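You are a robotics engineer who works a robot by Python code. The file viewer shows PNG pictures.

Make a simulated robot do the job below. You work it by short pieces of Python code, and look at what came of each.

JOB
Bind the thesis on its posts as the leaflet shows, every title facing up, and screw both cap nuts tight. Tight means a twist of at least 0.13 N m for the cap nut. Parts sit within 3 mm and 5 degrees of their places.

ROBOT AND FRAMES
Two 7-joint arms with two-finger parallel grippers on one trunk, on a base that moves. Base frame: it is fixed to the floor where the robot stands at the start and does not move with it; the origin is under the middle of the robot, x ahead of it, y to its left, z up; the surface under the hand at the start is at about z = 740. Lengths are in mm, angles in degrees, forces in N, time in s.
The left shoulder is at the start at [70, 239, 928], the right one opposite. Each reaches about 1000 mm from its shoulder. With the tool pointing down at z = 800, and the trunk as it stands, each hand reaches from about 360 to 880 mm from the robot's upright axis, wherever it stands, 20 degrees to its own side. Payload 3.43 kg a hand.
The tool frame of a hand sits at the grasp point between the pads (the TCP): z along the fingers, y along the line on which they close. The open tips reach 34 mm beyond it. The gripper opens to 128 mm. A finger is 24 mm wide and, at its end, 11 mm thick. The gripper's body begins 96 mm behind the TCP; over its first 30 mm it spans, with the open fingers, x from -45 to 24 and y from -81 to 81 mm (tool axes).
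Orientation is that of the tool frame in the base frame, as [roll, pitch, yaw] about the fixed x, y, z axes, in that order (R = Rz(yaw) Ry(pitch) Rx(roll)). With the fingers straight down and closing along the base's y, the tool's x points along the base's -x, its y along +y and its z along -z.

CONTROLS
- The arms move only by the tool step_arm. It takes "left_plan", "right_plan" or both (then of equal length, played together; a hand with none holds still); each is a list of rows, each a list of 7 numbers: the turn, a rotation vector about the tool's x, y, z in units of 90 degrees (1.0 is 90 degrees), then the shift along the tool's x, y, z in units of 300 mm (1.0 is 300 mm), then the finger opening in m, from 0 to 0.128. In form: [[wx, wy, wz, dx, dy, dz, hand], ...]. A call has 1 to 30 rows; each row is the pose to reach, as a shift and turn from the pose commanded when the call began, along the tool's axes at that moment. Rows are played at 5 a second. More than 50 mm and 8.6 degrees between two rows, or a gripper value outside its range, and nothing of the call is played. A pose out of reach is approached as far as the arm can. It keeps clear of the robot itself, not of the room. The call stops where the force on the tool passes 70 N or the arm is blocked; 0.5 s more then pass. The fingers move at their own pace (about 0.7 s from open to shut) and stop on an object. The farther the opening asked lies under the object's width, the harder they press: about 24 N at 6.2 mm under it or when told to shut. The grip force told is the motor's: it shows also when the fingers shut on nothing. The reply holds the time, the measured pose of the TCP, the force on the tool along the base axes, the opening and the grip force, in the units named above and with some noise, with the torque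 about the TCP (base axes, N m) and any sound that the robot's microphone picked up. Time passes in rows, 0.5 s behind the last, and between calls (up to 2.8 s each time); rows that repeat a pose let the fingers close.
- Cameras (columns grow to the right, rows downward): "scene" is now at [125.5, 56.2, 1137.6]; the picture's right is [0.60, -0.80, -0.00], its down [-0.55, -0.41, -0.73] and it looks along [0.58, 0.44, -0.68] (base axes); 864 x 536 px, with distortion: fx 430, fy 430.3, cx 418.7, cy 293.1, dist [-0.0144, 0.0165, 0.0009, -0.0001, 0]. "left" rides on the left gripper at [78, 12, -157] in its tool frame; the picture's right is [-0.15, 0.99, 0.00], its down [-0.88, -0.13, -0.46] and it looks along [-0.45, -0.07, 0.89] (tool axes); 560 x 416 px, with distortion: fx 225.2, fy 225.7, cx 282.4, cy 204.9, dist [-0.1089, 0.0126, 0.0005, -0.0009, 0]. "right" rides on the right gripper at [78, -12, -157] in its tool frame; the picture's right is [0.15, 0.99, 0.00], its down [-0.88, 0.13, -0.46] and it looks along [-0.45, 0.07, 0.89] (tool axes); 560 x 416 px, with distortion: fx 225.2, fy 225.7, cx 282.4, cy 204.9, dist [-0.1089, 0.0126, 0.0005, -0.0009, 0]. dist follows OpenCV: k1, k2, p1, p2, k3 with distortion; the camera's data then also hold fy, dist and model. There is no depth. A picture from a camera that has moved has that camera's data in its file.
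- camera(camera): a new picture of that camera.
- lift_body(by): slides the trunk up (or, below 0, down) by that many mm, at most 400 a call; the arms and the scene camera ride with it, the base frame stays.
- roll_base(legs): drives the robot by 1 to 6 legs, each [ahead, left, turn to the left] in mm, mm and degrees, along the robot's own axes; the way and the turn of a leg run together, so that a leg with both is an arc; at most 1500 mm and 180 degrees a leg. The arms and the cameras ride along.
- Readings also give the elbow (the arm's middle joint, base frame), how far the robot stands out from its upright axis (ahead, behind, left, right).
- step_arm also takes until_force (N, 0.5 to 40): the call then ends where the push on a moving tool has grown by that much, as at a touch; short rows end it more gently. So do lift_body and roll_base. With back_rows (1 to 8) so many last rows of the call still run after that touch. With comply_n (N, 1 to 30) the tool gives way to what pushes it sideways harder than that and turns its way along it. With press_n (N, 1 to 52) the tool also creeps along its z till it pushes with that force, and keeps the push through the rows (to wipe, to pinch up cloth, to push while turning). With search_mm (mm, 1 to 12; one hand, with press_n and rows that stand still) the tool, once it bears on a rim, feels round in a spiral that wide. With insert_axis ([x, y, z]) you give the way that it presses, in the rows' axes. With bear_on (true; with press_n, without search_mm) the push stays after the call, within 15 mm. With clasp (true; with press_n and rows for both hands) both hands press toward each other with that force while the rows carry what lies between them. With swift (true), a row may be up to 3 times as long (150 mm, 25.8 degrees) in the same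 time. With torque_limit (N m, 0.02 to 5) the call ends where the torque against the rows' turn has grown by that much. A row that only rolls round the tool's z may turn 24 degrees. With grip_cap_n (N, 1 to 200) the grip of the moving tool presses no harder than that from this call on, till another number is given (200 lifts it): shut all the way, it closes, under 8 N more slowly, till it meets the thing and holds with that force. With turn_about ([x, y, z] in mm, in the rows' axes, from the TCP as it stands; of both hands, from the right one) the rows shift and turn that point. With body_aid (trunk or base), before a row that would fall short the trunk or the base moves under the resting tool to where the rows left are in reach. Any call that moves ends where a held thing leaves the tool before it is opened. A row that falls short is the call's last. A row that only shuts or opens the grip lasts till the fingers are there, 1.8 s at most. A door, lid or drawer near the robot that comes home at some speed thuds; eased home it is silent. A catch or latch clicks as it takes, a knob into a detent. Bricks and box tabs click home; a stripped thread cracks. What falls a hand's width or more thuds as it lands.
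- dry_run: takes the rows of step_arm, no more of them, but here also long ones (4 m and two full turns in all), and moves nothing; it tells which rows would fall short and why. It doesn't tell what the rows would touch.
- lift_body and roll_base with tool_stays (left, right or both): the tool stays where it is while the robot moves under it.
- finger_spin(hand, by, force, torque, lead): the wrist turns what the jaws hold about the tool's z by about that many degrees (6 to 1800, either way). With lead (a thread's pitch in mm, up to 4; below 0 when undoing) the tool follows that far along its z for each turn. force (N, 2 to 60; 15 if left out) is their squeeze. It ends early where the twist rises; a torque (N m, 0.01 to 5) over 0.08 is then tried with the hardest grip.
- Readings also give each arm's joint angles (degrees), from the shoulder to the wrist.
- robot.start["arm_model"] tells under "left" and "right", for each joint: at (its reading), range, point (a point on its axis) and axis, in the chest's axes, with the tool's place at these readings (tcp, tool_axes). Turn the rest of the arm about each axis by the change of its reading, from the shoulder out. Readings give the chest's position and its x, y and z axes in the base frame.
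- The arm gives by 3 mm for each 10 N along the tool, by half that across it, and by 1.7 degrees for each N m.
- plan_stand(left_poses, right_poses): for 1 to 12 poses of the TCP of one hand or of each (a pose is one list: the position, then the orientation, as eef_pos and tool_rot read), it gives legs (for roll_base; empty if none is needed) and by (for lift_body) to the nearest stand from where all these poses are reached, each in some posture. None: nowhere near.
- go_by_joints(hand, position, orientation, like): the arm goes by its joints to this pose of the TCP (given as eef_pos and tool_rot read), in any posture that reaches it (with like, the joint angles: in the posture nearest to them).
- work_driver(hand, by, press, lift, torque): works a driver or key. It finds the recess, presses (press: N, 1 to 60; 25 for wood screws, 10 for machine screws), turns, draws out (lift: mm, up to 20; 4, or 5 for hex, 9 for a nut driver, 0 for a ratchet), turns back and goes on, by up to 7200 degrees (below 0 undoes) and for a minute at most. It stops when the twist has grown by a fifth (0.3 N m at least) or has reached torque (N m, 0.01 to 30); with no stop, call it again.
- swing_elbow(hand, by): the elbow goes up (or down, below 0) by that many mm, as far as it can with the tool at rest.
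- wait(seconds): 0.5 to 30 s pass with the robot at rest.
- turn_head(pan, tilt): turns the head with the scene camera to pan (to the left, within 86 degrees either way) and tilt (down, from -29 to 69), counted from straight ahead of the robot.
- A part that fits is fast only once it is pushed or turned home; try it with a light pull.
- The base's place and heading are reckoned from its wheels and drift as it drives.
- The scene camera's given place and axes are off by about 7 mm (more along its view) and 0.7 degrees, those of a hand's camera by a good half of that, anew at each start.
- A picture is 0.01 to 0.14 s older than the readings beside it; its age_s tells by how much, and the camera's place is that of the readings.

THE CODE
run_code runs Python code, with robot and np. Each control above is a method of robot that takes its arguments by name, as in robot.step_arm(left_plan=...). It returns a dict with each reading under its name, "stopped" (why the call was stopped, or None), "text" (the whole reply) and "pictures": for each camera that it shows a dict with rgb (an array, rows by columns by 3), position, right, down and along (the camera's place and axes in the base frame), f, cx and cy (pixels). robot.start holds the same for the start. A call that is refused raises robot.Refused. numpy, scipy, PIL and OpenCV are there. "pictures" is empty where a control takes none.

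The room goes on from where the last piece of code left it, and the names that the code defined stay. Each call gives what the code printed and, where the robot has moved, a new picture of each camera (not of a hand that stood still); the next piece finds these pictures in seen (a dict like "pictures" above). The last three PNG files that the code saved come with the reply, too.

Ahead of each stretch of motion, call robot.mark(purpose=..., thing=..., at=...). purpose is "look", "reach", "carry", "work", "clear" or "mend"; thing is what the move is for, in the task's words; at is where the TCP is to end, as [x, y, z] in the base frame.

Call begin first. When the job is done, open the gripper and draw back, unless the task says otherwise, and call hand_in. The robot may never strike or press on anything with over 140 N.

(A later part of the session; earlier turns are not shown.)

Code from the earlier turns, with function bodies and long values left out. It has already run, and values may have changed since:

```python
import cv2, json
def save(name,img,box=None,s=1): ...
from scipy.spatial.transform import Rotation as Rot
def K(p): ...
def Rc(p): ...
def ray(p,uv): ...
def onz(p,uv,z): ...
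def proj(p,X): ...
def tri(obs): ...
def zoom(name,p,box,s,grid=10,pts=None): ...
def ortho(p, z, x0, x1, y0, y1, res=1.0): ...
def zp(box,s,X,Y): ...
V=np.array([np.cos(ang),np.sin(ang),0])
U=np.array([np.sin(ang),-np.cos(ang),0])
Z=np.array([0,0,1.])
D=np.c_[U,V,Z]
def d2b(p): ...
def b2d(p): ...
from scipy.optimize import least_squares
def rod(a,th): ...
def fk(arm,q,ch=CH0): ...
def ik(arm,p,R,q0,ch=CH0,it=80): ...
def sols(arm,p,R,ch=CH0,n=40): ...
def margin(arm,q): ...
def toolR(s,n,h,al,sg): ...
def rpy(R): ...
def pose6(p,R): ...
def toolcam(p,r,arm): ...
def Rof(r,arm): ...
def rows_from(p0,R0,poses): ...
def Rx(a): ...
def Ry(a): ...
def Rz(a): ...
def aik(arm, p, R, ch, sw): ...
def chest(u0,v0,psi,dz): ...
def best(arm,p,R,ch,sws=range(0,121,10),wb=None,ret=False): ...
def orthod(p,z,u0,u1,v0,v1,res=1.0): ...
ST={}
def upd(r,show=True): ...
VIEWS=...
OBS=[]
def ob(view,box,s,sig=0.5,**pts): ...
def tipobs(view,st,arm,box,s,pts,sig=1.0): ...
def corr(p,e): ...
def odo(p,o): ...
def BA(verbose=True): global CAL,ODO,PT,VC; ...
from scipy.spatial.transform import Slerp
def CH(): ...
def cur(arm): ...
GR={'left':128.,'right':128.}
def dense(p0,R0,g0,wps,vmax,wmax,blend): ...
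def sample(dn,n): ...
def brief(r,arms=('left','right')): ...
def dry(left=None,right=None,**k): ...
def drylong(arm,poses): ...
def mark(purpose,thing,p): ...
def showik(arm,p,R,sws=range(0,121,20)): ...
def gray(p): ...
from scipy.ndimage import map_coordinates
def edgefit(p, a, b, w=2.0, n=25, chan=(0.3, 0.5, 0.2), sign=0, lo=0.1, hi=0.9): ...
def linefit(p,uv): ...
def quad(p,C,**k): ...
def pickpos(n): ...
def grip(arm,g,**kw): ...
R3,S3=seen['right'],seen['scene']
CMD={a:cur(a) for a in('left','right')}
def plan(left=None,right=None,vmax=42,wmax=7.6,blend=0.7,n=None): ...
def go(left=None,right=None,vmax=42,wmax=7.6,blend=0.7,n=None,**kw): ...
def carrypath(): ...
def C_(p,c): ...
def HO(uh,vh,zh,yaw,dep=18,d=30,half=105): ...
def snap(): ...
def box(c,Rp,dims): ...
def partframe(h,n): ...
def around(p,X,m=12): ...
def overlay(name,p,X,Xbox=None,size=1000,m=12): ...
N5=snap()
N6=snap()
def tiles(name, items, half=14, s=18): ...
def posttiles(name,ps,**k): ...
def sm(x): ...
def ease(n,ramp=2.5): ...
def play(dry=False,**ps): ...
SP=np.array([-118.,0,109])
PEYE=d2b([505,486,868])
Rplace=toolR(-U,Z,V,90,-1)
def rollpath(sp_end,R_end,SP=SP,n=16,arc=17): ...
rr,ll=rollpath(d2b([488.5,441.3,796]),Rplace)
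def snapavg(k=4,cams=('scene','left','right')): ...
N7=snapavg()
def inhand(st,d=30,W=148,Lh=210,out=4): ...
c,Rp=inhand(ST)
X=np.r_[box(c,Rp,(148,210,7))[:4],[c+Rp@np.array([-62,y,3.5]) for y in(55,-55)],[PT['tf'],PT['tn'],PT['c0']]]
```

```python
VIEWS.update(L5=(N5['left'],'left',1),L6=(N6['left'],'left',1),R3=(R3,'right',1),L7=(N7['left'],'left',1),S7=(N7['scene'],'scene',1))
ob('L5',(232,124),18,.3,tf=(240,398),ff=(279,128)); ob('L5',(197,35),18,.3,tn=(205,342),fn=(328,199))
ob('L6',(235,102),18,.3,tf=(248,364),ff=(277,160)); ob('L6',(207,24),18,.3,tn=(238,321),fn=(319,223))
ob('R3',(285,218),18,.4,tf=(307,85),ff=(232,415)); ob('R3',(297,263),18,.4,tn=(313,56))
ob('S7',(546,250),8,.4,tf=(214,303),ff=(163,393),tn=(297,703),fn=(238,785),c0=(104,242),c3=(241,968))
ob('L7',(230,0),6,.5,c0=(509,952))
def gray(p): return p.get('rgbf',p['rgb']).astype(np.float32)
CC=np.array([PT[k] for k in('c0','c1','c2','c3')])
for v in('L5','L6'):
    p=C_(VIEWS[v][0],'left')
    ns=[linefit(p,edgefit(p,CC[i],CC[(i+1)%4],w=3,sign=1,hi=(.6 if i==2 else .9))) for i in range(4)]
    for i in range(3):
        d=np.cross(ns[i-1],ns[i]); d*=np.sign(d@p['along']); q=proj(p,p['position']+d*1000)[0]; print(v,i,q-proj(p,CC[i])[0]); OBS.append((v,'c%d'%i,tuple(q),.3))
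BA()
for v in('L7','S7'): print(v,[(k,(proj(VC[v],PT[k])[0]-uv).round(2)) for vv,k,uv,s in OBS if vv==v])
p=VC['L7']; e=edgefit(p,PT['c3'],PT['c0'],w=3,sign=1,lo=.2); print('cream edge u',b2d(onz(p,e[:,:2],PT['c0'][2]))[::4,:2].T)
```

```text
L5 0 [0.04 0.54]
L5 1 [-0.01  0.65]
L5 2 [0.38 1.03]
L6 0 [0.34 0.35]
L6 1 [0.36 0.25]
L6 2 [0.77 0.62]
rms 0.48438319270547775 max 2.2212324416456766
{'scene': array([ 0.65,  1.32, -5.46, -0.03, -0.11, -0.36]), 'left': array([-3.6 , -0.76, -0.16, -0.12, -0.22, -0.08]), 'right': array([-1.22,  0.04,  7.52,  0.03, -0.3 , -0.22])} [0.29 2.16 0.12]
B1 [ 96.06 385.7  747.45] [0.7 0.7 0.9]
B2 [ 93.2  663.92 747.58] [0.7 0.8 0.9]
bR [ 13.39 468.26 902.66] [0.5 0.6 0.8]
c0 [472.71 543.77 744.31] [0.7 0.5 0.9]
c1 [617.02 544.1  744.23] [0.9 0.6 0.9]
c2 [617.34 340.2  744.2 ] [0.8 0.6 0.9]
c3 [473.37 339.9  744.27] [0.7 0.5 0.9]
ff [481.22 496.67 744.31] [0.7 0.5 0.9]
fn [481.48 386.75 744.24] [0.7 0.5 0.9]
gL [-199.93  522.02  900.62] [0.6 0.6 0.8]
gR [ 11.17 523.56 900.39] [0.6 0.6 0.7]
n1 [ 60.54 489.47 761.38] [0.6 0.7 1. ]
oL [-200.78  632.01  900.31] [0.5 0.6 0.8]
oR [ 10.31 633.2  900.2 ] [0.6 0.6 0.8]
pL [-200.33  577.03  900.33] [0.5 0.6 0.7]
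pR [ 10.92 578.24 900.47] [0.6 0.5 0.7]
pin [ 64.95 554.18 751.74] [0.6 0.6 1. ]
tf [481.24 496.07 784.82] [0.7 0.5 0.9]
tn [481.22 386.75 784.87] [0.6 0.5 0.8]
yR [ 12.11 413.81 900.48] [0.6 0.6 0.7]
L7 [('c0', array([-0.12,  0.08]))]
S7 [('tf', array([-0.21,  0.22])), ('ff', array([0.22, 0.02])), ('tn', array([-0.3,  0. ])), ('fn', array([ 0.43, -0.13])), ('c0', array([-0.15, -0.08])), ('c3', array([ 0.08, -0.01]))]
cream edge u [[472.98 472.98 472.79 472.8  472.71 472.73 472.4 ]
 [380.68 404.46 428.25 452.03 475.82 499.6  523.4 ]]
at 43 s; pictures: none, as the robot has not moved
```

```python
def circfit(p,c,Rp,r0=3.5,w=2.0,chan=(.6,.2,.2),sign=1,angs=None,fixr=False):
    # circle in the plane through c with axes Rp; edge brighter outside for sign=1
    I=gray(p)@np.array(chan,np.float32); c=np.array(c,float); r=r0
    angs=np.radians(np.arange(0,360,10) if angs is None else angs)
    for it in range(4):
        pts=[]; rs=np.arange(max(.5,r-w),r+w,.05)
        for a in angs:
            d=Rp[:,0]*np.cos(a)+Rp[:,1]*np.sin(a); uv=proj(p,c+rs[:,None]*d)
            g=sign*np.gradient(map_coordinates(I,uv[:,::-1].T,order=3,prefilter=False,mode='nearest')); i=g.argmax()
            if 0<i<len(rs)-1: pts.append((rs[i]*np.cos(a),rs[i]*np.sin(a)))
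        pts=np.array(pts)
        s=least_squares(lambda x:np.hypot(*(pts-x[:2]).T)-(r0 if fixr else x[2]),[0,0,r],loss='soft_l1',f_scale=.15)
        c=c+Rp[:,:2]@s.x[:2]; r=r0 if fixr else s.x[2]
    return c,round(r,2),round(float(np.std(s.fun)),2)
def onplane(p,uv,c,n):
    d=ray(p,uv); o=p['position']; return o+d*(((c-o)@n)/(d@n))[:,None]
l7,s7=VC['L7'],VC['S7']
hn,e=tri([(l7,zp((230,0),6,203,194)),(s7,zp((546,250),8,386,679))]); print('near hole',b2d(hn),e)
hf,e=tri([(l7,zp((230,0),6,391,942)),(s7,zp((546,250),8,291,270))]); print('far hole',b2d(hf),e)
zt=hn[2]
for nm,h0,an in(('near',hn,None),('far',hf,None),('far near half',hf,np.arange(170,371,10))):
    o=circfit(l7,onz(l7,proj(l7,h0),zt)[0],D,angs=an); print(nm,b2d(o[0]),o[1:])
o=circfit(s7,hn,D); print('scene near',b2d(o[0]),o[1:])
B=box(d2b([558,440,zt-3.5]),partframe(V,Z),(152,211,7))
def seg(p,a,b,z,**k):
    e=edgefit(p,a,b,**k); P_=b2d(onz(p,e[:,:2],z)); return P_
red=(1,-1,0)
P_=seg(l7,B[3],B[0],zt,w=5,chan=red,sign=1,lo=.27,hi=.65); print('spine u(v)',np.polyfit(P_[:,1]-441,P_[:,0],1)*[57.3,1])
P_=seg(l7,B[1],B[2],zt,w=5,chan=(0,0,1),sign=1,lo=.1,hi=.6); print('fore u(v)',np.polyfit(P_[:,1]-441,P_[:,0],1)*[57.3,1],P_[::4,0])
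P_=seg(l7,B[0],B[1],zt,w=4,chan=red,sign=1,lo=.05,hi=.95); print('head',P_[:,1])
P_=seg(s7,B[1],B[2],zt,w=3,chan=red,sign=1,lo=.4,hi=.95); print('scene fore',P_[::4,0])
P_=seg(s7,B[7],B[4],zt-7,w=3,chan=red,sign=1); print('scene spine bottom',P_[::4,0])
P_=seg(s7,B[6],B[7],zt-7,w=3,chan=red,sign=1,lo=.35); print('scene tail bottom',P_[::4,1])
```

```text
near hole [496.34 385.3  799.96] [0.2, 0.2]
far hole [494.94 494.76 801.39] [0.4, 0.4]
near [496.29 385.5  799.96] (np.float64(3.56), 0.07)
far [495.05 494.45 799.96] (np.float64(3.29), 0.08)
far near half [495.05 494.6  799.96] (np.float64(3.37), 0.05)
scene near [496.   385.02 799.96] (np.float64(3.28), 0.11)
spine u(v) [ -0.77 481.56]
fore u(v) [  0.07 640.48] [640.71 640.56 640.54]
head [544.54 544.37 544.69 544.37 544.36 544.2  544.52 544.52 544.84 544.68 539.31 539.09 540.04 544.16 545.33 545.67 545.84 545.67 546.02 546.02 546.02
 545.85 546.02]
scene fore [633.6  633.61 634.   634.19 634.56 634.74 635.09]
scene spine bottom [483.62 483.47 482.94 482.57 482.19 481.8  481.39]
scene tail bottom [336.39 335.82 335.63 335.25 334.88 334.69 334.69]
at 43 s; pictures: none, as the robot has not moved
```

```python
def moved(arm,about,shift,rotv=(0,0,0),base=None):
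    p,R=base or CMD[arm]; Q=Rot.from_rotvec(np.radians(d2b(rotv))).as_matrix()
    return about+Q@(p-about)+d2b(shift),Q@R
hm=d2b([495.67,440.2,796.5])
p1,R1_=moved('right',hm,(-14.4,1.3,-5.5),(0,0,-0.55))
mark('carry','pink chapter',p1)
r=go(right=[(p1,R1_,0,8)])
```

```text
right joints allow a turn about the tool's z of : [120.0, -260.0]
right t 44.8 uvz [589.6  332.27 791.3 ] F [ 0.2 -0.9 -0.8] M [-0.18 -0.08  0.02] open 6.7 23.1 q [ 22.  39. -73.  92. -95. -36.  47.] elb [ 694. -180.  963.]
chest z 1280.5
  err right [-1.46 -0.27  0.8 ] [ 0.   -0.   -0.25]
at 45 s; pictures: scene, right
```

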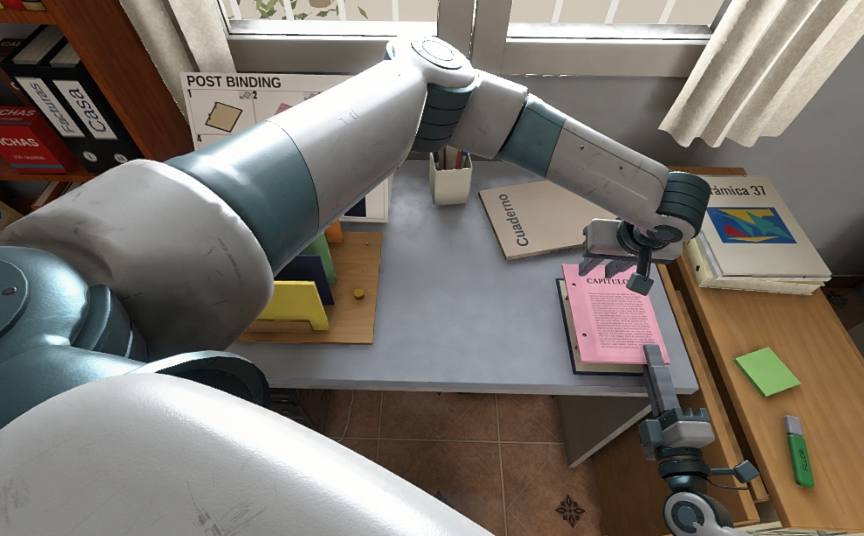

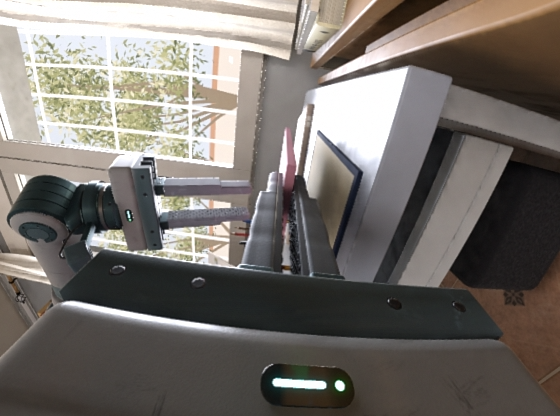

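```python
def register(p,ref,mask,z=740.):
    # correct camera p (small turn) so that static features match the reference view
    g0=cv2.cvtColor(ref['rgb'],cv2.COLOR_RGB2GRAY); g1=cv2.cvtColor(p['rgb'],cv2.COLOR_RGB2GRAY)
    f=cv2.goodFeaturesToTrack(g0,200,0.03,6,mask=mask)
    f1,st,er=cv2.calcOpticalFlowPyrLK(g0,g1,f,None,winSize=(15,15),maxLevel=2)
    f,f1=f[st[:,0]==1,0],f1[st[:,0]==1,0]; X=onz(ref,f,z)
    ok=(ray(ref,f)[:,2]<-.15); X,f1=X[ok],f1[ok]
    s=least_squares(lambda x:np.r_[((proj(corr(p,x),X)-f1)/.15).ravel(),x/np.array([.5,.5,.5,.2,.2,.2])],np.zeros(6),loss='cauchy')
    print('reg',len(X),s.x,np.median(abs(s.fun))*.15)
    return corr(p,s.x)
ML=np.zeros((416,560),np.uint8); ML[0:240,365:560]=1; ML[60:285,0:60]=1; ML[195:280,0:180]=1; ML[165:235,345:420]=1
MS=np.zeros((536,864),np.uint8); MS[110:400,345:550]=1; MS[240:420,730:850]=1; MS[380:480,500:620]=1
def look():
    N=snapavg(3); l=register(C_(N['left'],'left'),l7,ML); s=register(C_(N['scene'],'scene'),s7,MS)
    return N,l,s
N8,l8,s8=look()
def holes(l,s,zt,name='a.png'):
    out=[]
    for t in('tn','tf'):
        c=PT[t].copy(); c[2]=zt; out.append(c)
    tiles(name,[(p,proj(p,c)[0],proj(p,[PT[t],c])) for p in(l,s) for t,c in zip(('tn','tf'),out)],half=12,s=22)
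    B=box(d2b([543.3,441.6,zt-3.5]),partframe(V,Z),(152,210,7))
    P_=seg(l,B[3],B[0],zt,w=5,chan=CHAN,sign=1,lo=.27,hi=.85); print('spine u(v)',np.polyfit(P_[:,1]-441.6,P_[:,0],1)*[57.3,1])
    return out
CHAN=red
hs=holes(l8,s8,794.5)
for c in hs:
    o=circfit(l8,c,D,w=1.5); print(b2d(o[0]),b2d(o[0]-c),o[1:])
```

```text
reg 48 [-0.46  0.55  0.16  0.04  0.01 -0.  ] 0.10857555395839569
reg 69 [ 0.03  0.11  0.03 -0.    0.02 -0.01] 0.03218392295235617
spine u(v) [ -0.07 466.88]
[481.17 387.3  794.5 ] [-0.05  0.55  0.  ] (np.float64(3.4), 0.12)
[480.99 496.43 794.5 ] [-0.24  0.36  0.  ] (np.float64(3.58), 0.14)
at 45 s; pictures: a.png
```

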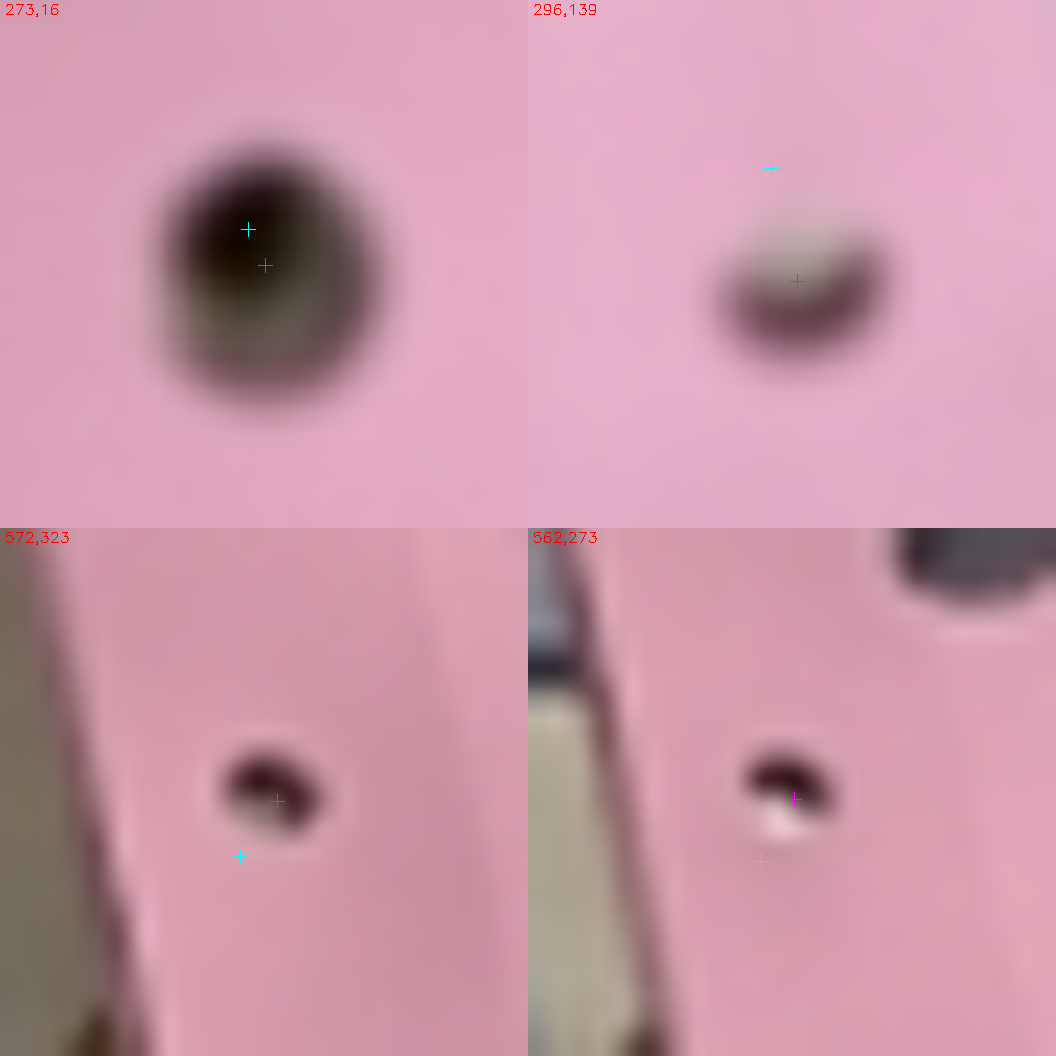

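```python
HOV={'pink':(CMD['right'],dict(ST))}
hm=d2b([481.2,441.6,791])
p1,R1_=moved('right',hm,(0.15,-0.35,-14))
mark('carry','pink chapter',p1)
r=go(right=[(p1,R1_,0,3)],until_force=2.5)
```

```text
right joints allow a turn about the tool's z of : [120.0, -260.0]
right t 46.9 uvz [591.24 331.66 777.1 ] F [-1.   0.2 -0.4] M [-0.15 -0.08 -0.02] open 6.7 23.9 q [ 22.  38. -74.  89. -97. -37.  50.] elb [ 685. -175.  955.]
chest z 1280.5
  err right [ 0.04 -0.53  0.6 ] [ 0.   -0.   -0.25]
at 47 s; pictures: scene, right
```

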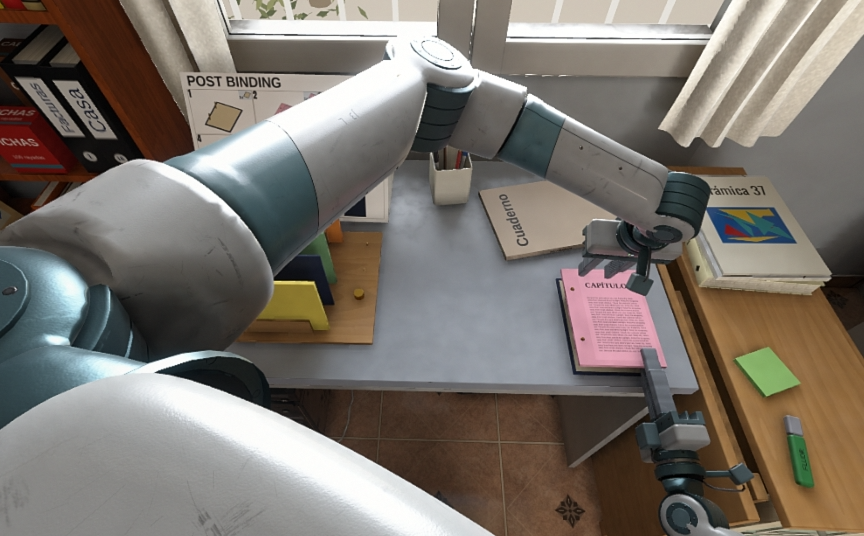

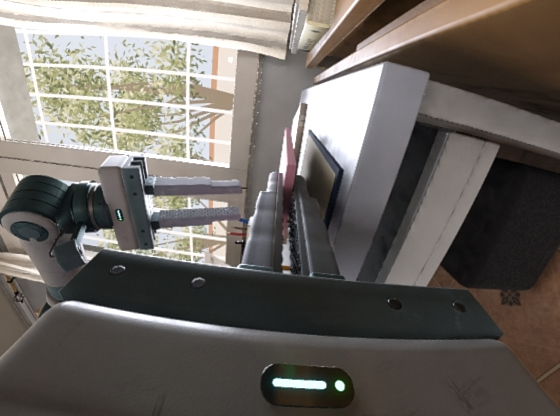

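```python
N9,l9,s9=look()
hs=holes(l9,s9,780.5)
zoom('b.png',N9['left'],(230,0,340,200),6,pts=proj(l9,[PT['c0'],PT['tn'],PT['tf']]))
zoom('c.png',N9['right'],(240,100,370,290),6,pts=proj(C_(N9['right'],'right'),[PT['c1'],PT['c2']]))
for p in(s7,s9):
    e=edgefit(p,PT['c3']-6*U-4*Z,PT['c0']-6*U-4*Z,w=2.5,sign=-1); P_=b2d(onz(p,e[:,:2],740.3)); print(np.polyfit(P_[:,1]-441.6,P_[:,0],1)*[57.3,1])
```

```text
reg 48 [-1.63  0.38  0.94 -0.    0.11  0.02] 0.17532918164133093
reg 69 [-0.01  0.03  0.24 -0.01  0.03 -0.01] 0.03546007012676
spine u(v) [ -0.09 467.9 ]
[ -0.11 467.7 ]
[ -0.11 467.87]
at 47 s; pictures: a.png, b.png, c.png
```

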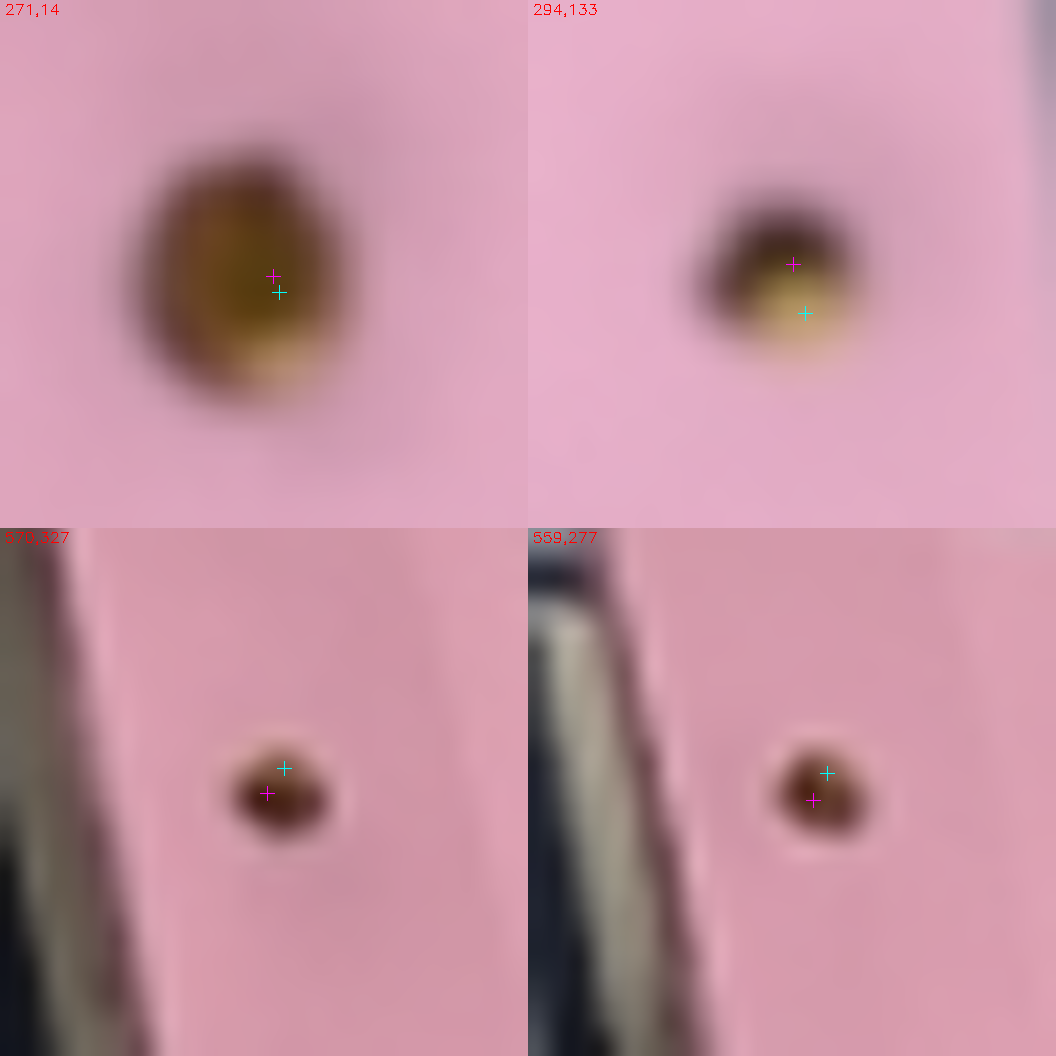

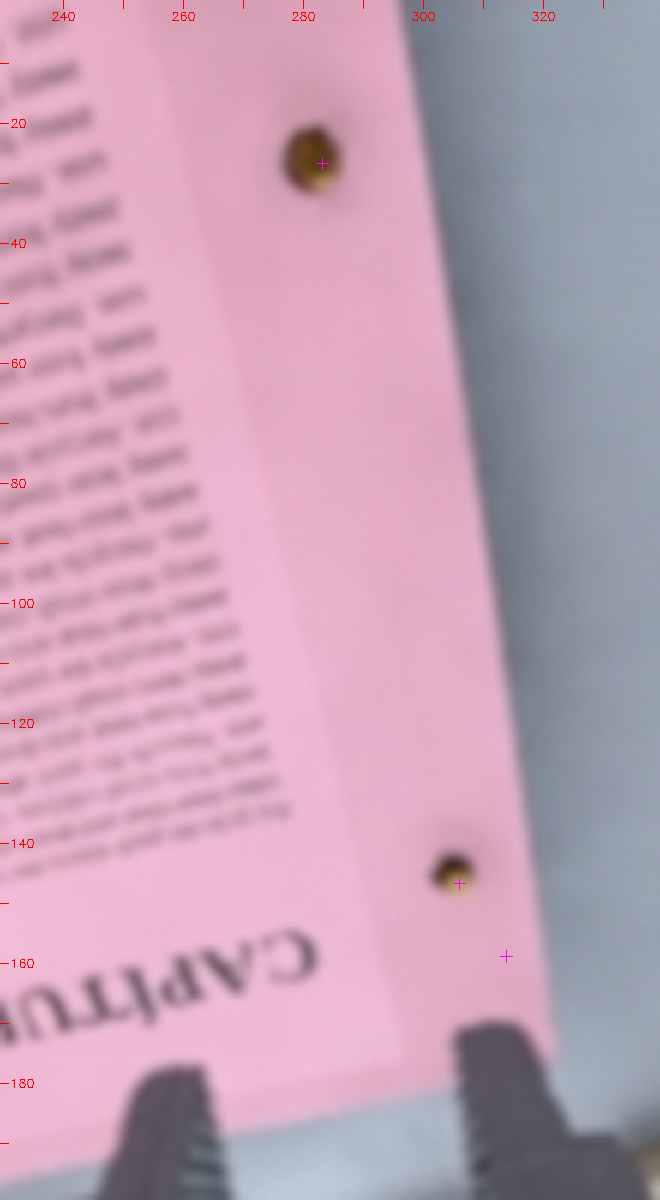

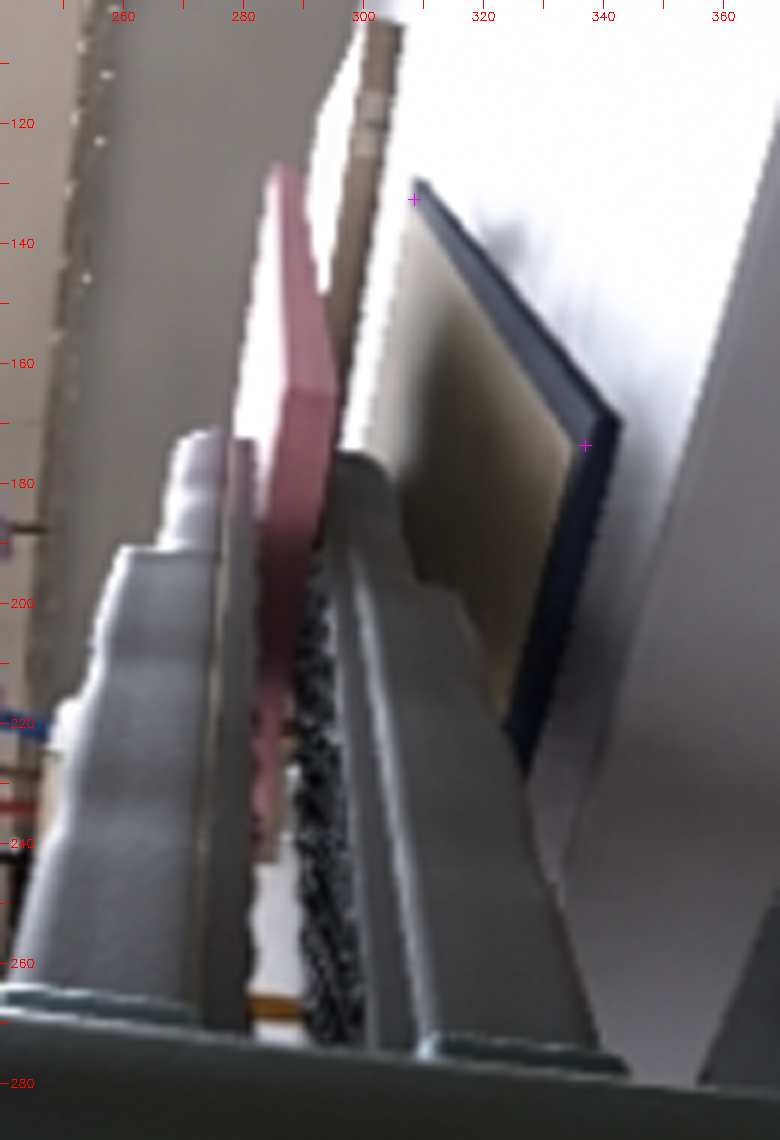

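```python
hm=d2b([482.1,441.6,777])
p1,R1_=moved('right',hm,(-0.8,0.2,-22.5),(0,-5.5,0))
print(b2d(p1),b2d(R1_[:,0]))
mark('carry','pink chapter',p1)
r=go(right=[(p1,R1_,0,4)],wmax=2,until_force=3)
if not r['stopped']:
    mark('clear','pink chapter',p1-45*V)
    r=grip('right',13)
```

```text
[589.95 332.39 764.46] [ 1.   -0.01  0.1 ]
right joints allow a turn about the tool's z of : [120.0, -260.0]
right t 48.5 uvz [589.68 334.89 764.  ] F [-0.  -0.4  0.1] M [-0.22 -0.04 -0.01] open 6.7 24.1 q [  22.   37.  -74.   86. -100.  -37.   47.] elb [ 682. -168.  953.]
chest z 1280.5
  err right [-0.28  2.5  -0.46] [-0.05  0.2  -0.25]
left_mean force : [0.15, 0.06, -0.21]
right_mean force : [-0.08, 0.02, -0.35]
right joints allow a turn about the tool's z of : [120.0, -260.0]
left t 49.3 uvz [505.01 487.91 867.1 ] F [ 0.1 -0.7  0.1] M [ 0.    0.03 -0.01] open 35.9 0.1 q [  80.   10. -106.   82.   62.  -77.  107.] elb [ 183.  461. 1201.]
right t 49.3 uvz [588.12 332.36 764.4 ] F [ 0.2 -0.2 -1.5] M [-0.07  0.06 -0.01] open 13.7 0.4 q [  22.   37.  -74.   86. -100.  -38.   47.] elb [ 679. -172.  952.]
chest z 1280.4
at 49 s; pictures: scene, right
```

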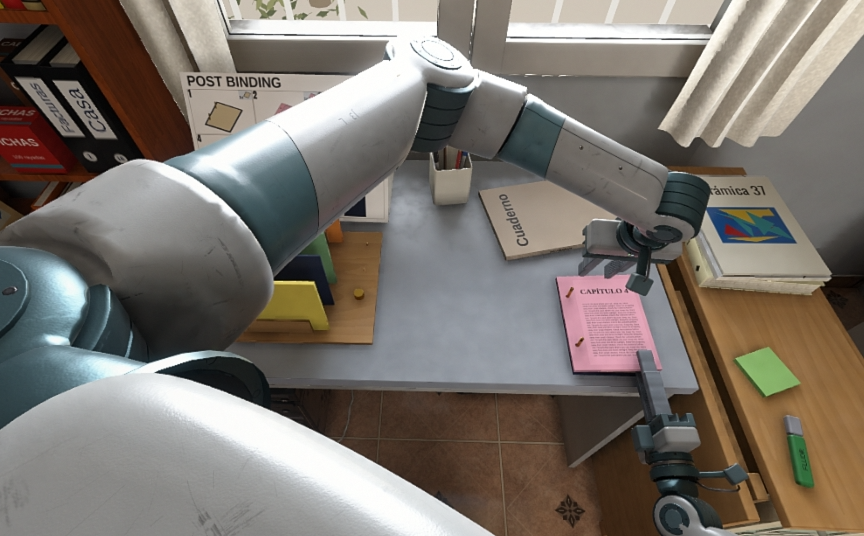

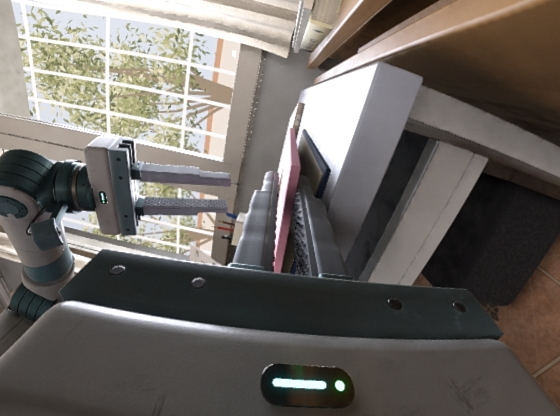

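```python
Na,la,sa=look()
zoom('a.png',Na['left'],(230,0,340,200),6,pts=proj(la,[PT['c0'],PT['tn'],PT['tf']]))
zoom('b.png',Na['right'],(240,100,370,290),6,pts=proj(C_(Na['right'],'right'),[PT['c1'],PT['c2']]))
zoom('c.png',Na['scene'],(546,260,680,385),8,pts=proj(sa,[PT['tn'],PT['tf']]))
```

```text
reg 48 [-1.61  0.28  0.92 -0.01  0.1   0.01] 0.1795678699279648
reg 69 [-0.07 -0.    0.19 -0.01  0.02 -0.01] 0.03624383964111644
at 49 s; pictures: a.png, b.png, c.png
```

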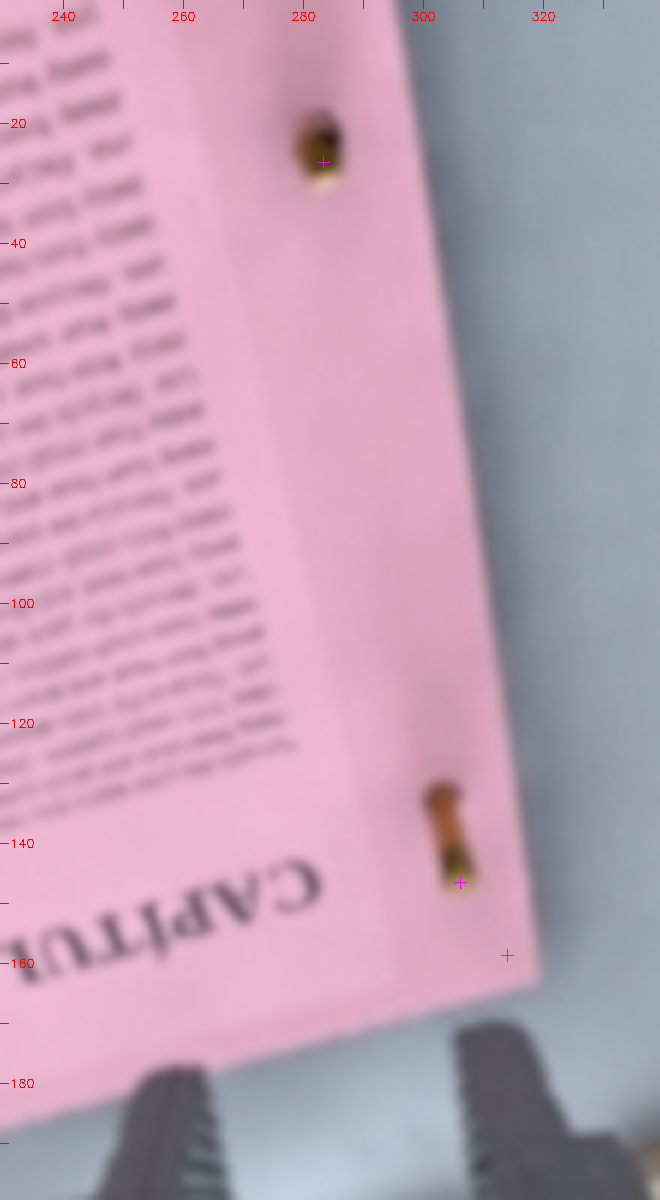

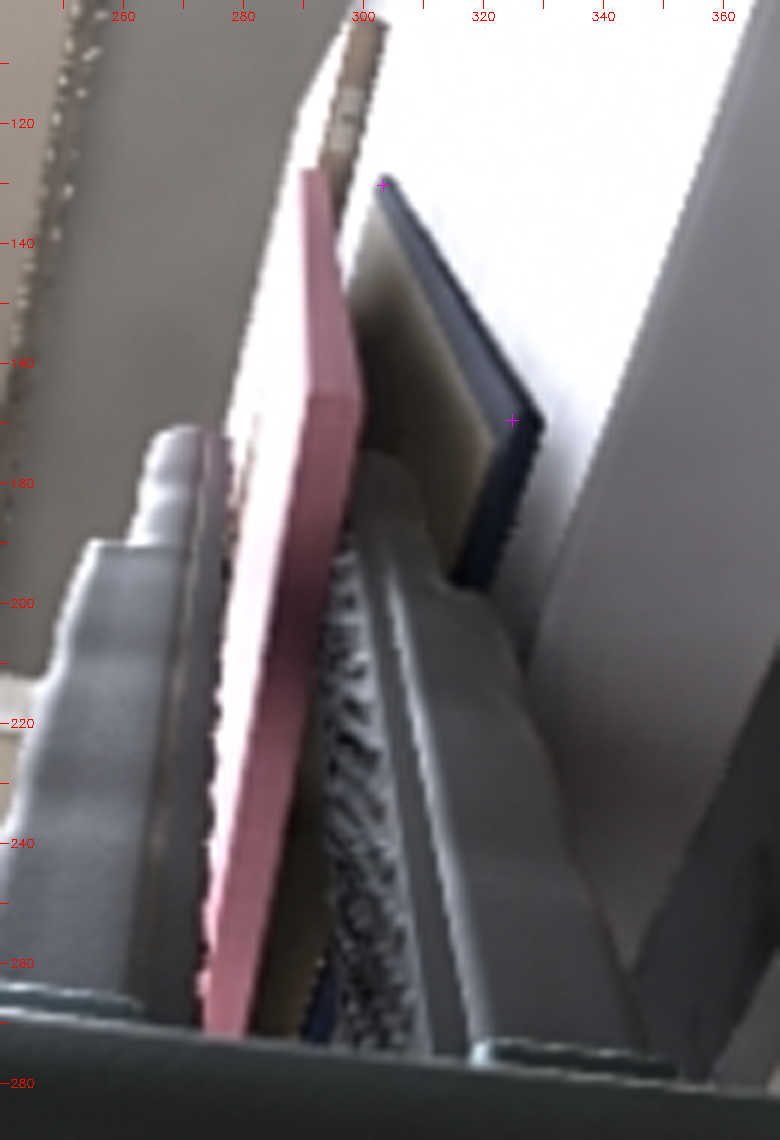

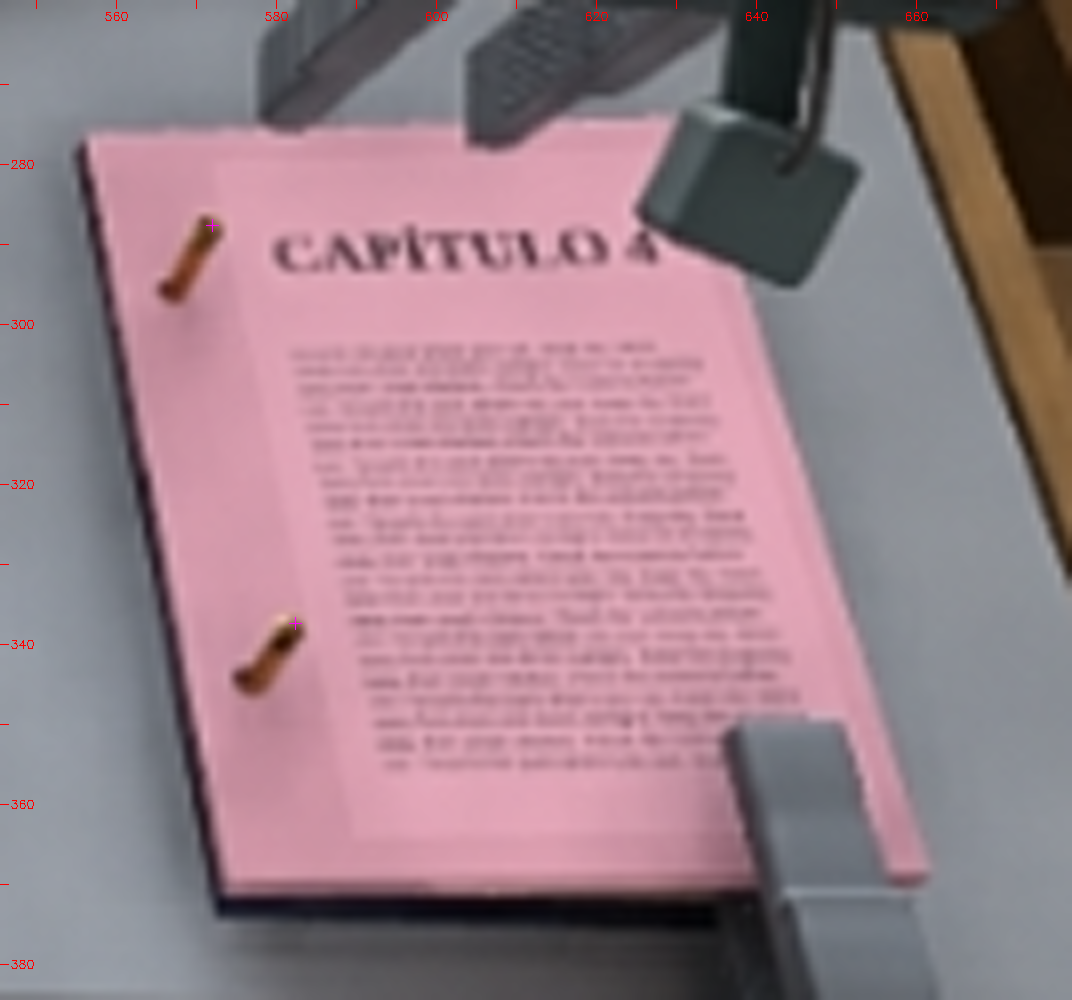

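```python
p,R=CMD['right']
r=go(right=[(p-16*V,R,13,7)])
Nb,lb,sb=look()
tiles('a.png',[(q,proj(q,PT[t])[0],proj(q,[PT[t]])) for q in(la,lb) for t in('tn','tf')],half=14,s=18)
```

```text
right joints allow a turn about the tool's z of : [120.0, -260.0]
right t 50.6 uvz [589.54 317.98 766.  ] F [-0.5  0.2 -1.3] M [-0.07  0.04 -0.02] open 13.7 0.4 q [  21.   39.  -74.   88. -100.  -38.   47.] elb [ 686. -186.  952.]
chest z 1280.5
  err right [-0.41  1.59  1.54] [ 0.15  0.3  -0.23]
reg 48 [-0.78  0.01  0.82 -0.05  0.07  0.02] 0.10337197957727541
reg 69 [-0.1  -0.04  0.17 -0.01  0.03 -0.01] 0.038794233469872104
at 51 s; pictures: scene, right, a.png
```

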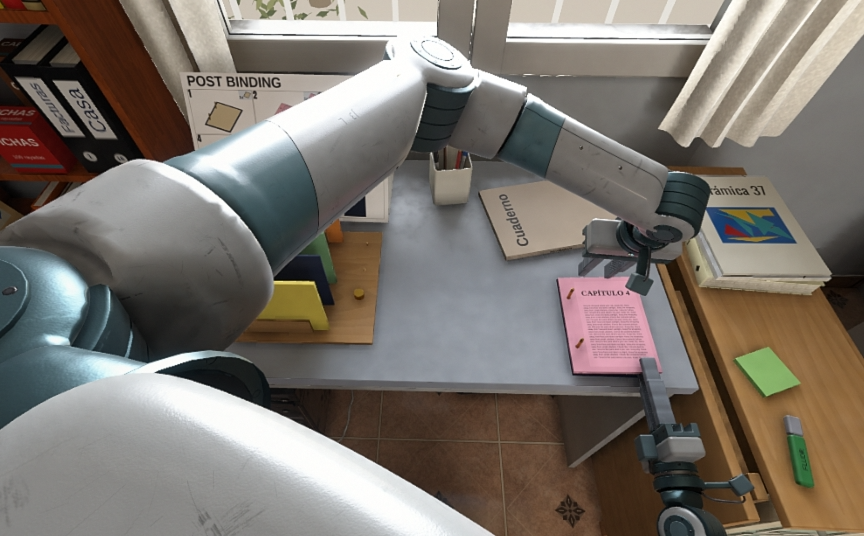

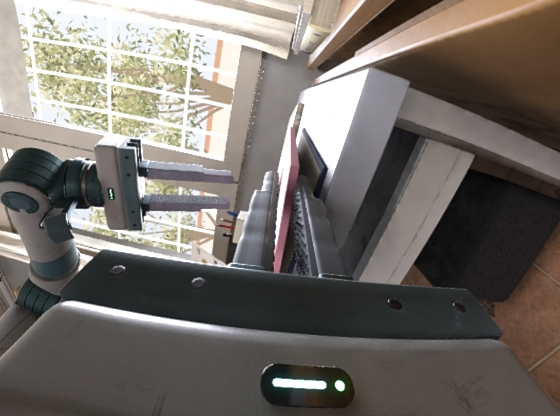

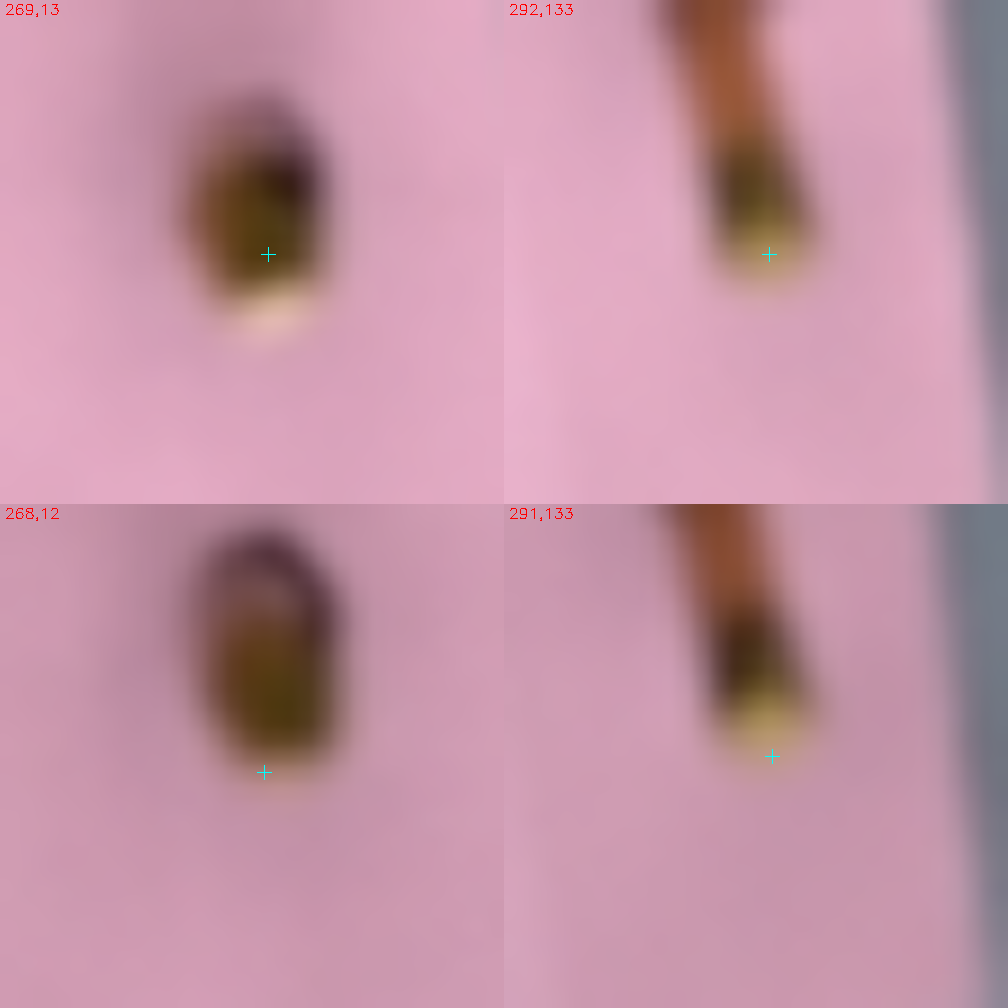

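```python
p,R=CMD['right']
r=go(right=[(p-32*V-1.5*Z+6*U,R,13,22)])
Nc,lc,sc_=look()
tiles('a.png',[(q,proj(q,PT[t])[0],proj(q,[PT[t]])) for q in(lc,sc_) for t in('tn','tf')],half=18,s=14)
zoom('b.png',Nc['left'],(60,0,360,230),4,pts=proj(lc,[PT['tn'],PT['tf']]))
```

```text
right joints allow a turn about the tool's z of : [120.0, -260.0]
right t 51.8 uvz [596.24 287.94 762.3 ] F [ 0.8  0.5 -1.3] M [-0.03  0.02  0.02] open 13.7 0.5 q [  20.   42.  -75.   90. -102.  -40.   49.] elb [ 693. -207.  962.]
chest z 1280.5
  err right [ 0.29  3.55 -0.66] [ 0.05  0.4  -0.34]
reg 48 [-1.17  0.19  0.85 -0.03  0.09  0.01] 0.047977752134926284
reg 69 [-0.07 -0.01  0.21 -0.01  0.03 -0.01] 0.04459955357918943
at 52 s; pictures: scene, right, a.png, b.png
```

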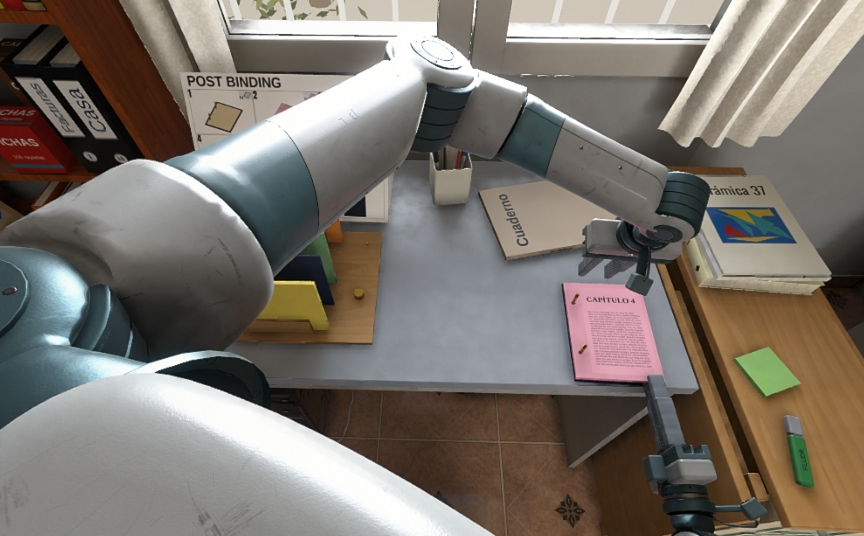

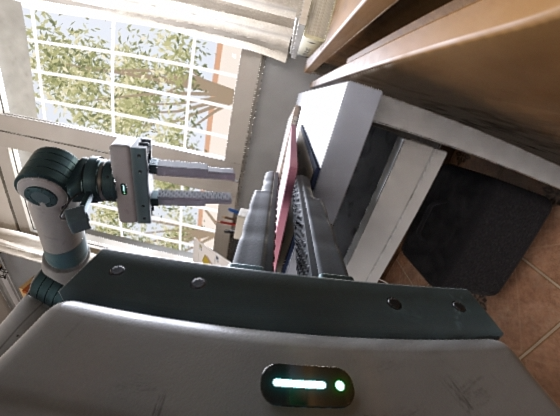

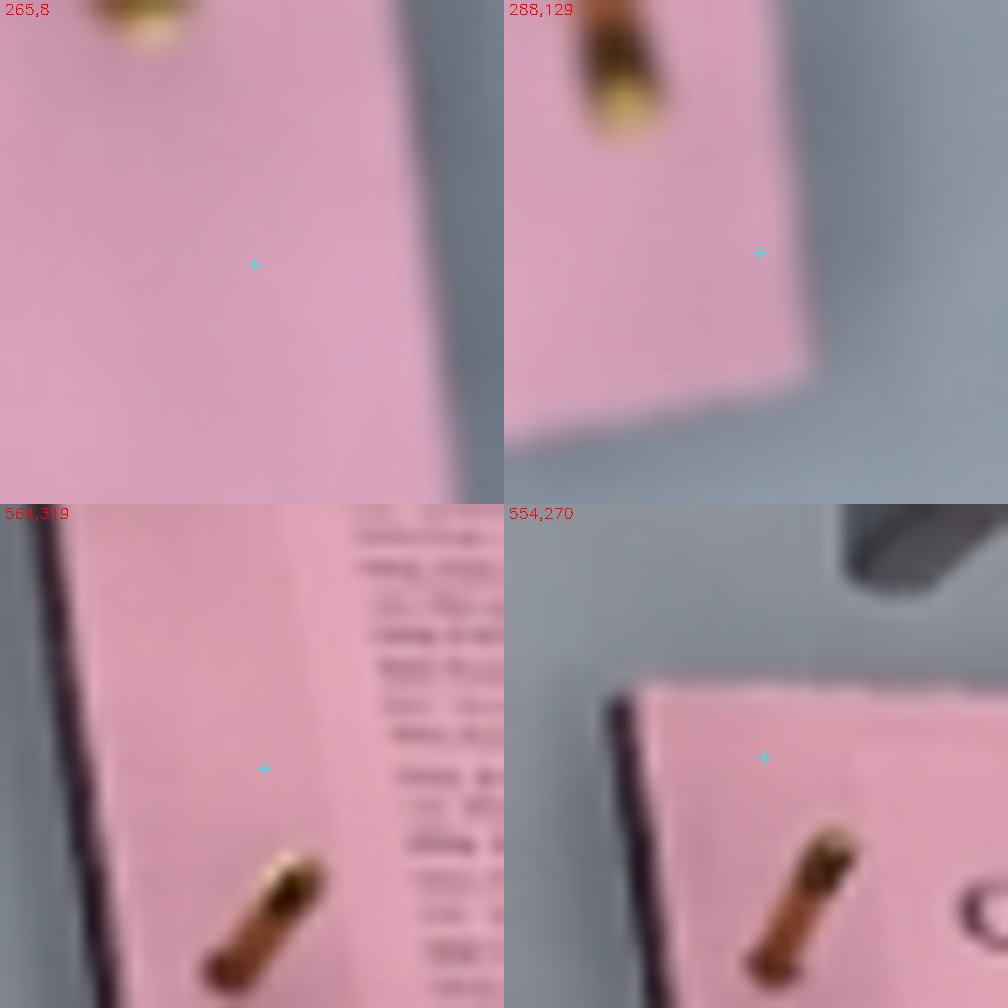

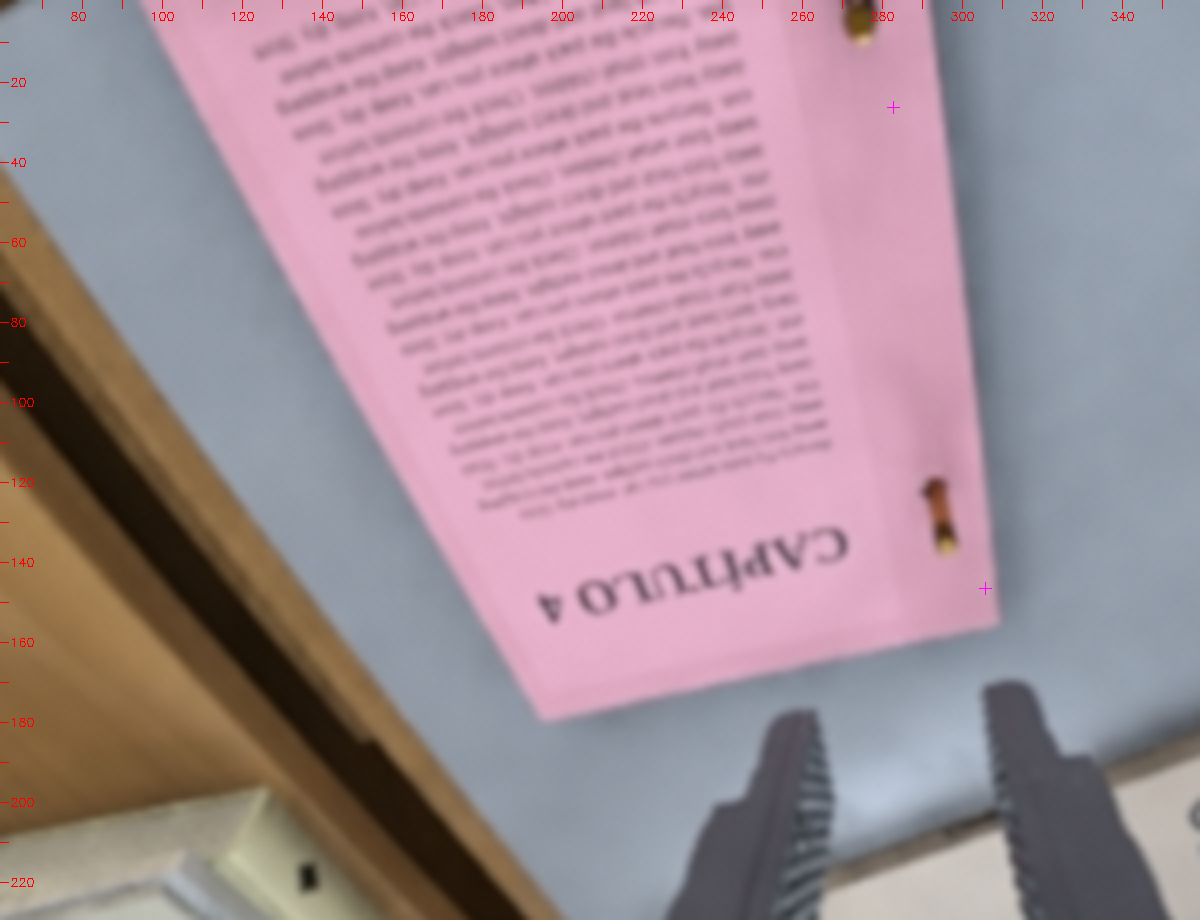

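```python
p,R=CMD['right']
mark('clear','pink chapter',p-14*V)
r=go(right=[(p-14*V,R,13,6)])
Nc,lc,sc_=look()
zoom('a.png',Nc['scene'],(546,270,690,410),8,pts=proj(sc_,[PT['tn'],PT['tf']]))
zoom('b.png',Nc['left'],(230,0,340,200),6,pts=proj(lc,[PT['tn'],PT['tf']]))
```

```text
right joints allow a turn about the tool's z of : [120.0, -260.0]
right t 53.4 uvz [596.05 271.75 763.8 ] F [-0.8  0.3 -0.8] M [ 0.01 -0.   -0.02] open 13.3 0.1 q [  18.   43.  -75.   91. -102.  -42.   49.] elb [ 693. -214.  966.]
chest z 1280.5
  err right [0.09 1.36 0.84] [ 0.25  0.3  -0.22]
reg 48 [-1.21  0.31  0.78 -0.01  0.08  0.02] 0.111187912513941
reg 69 [-0.06 -0.03  0.2  -0.01  0.02 -0.02] 0.03500465414933274
at 53 s; pictures: scene, right, a.png, b.png
```

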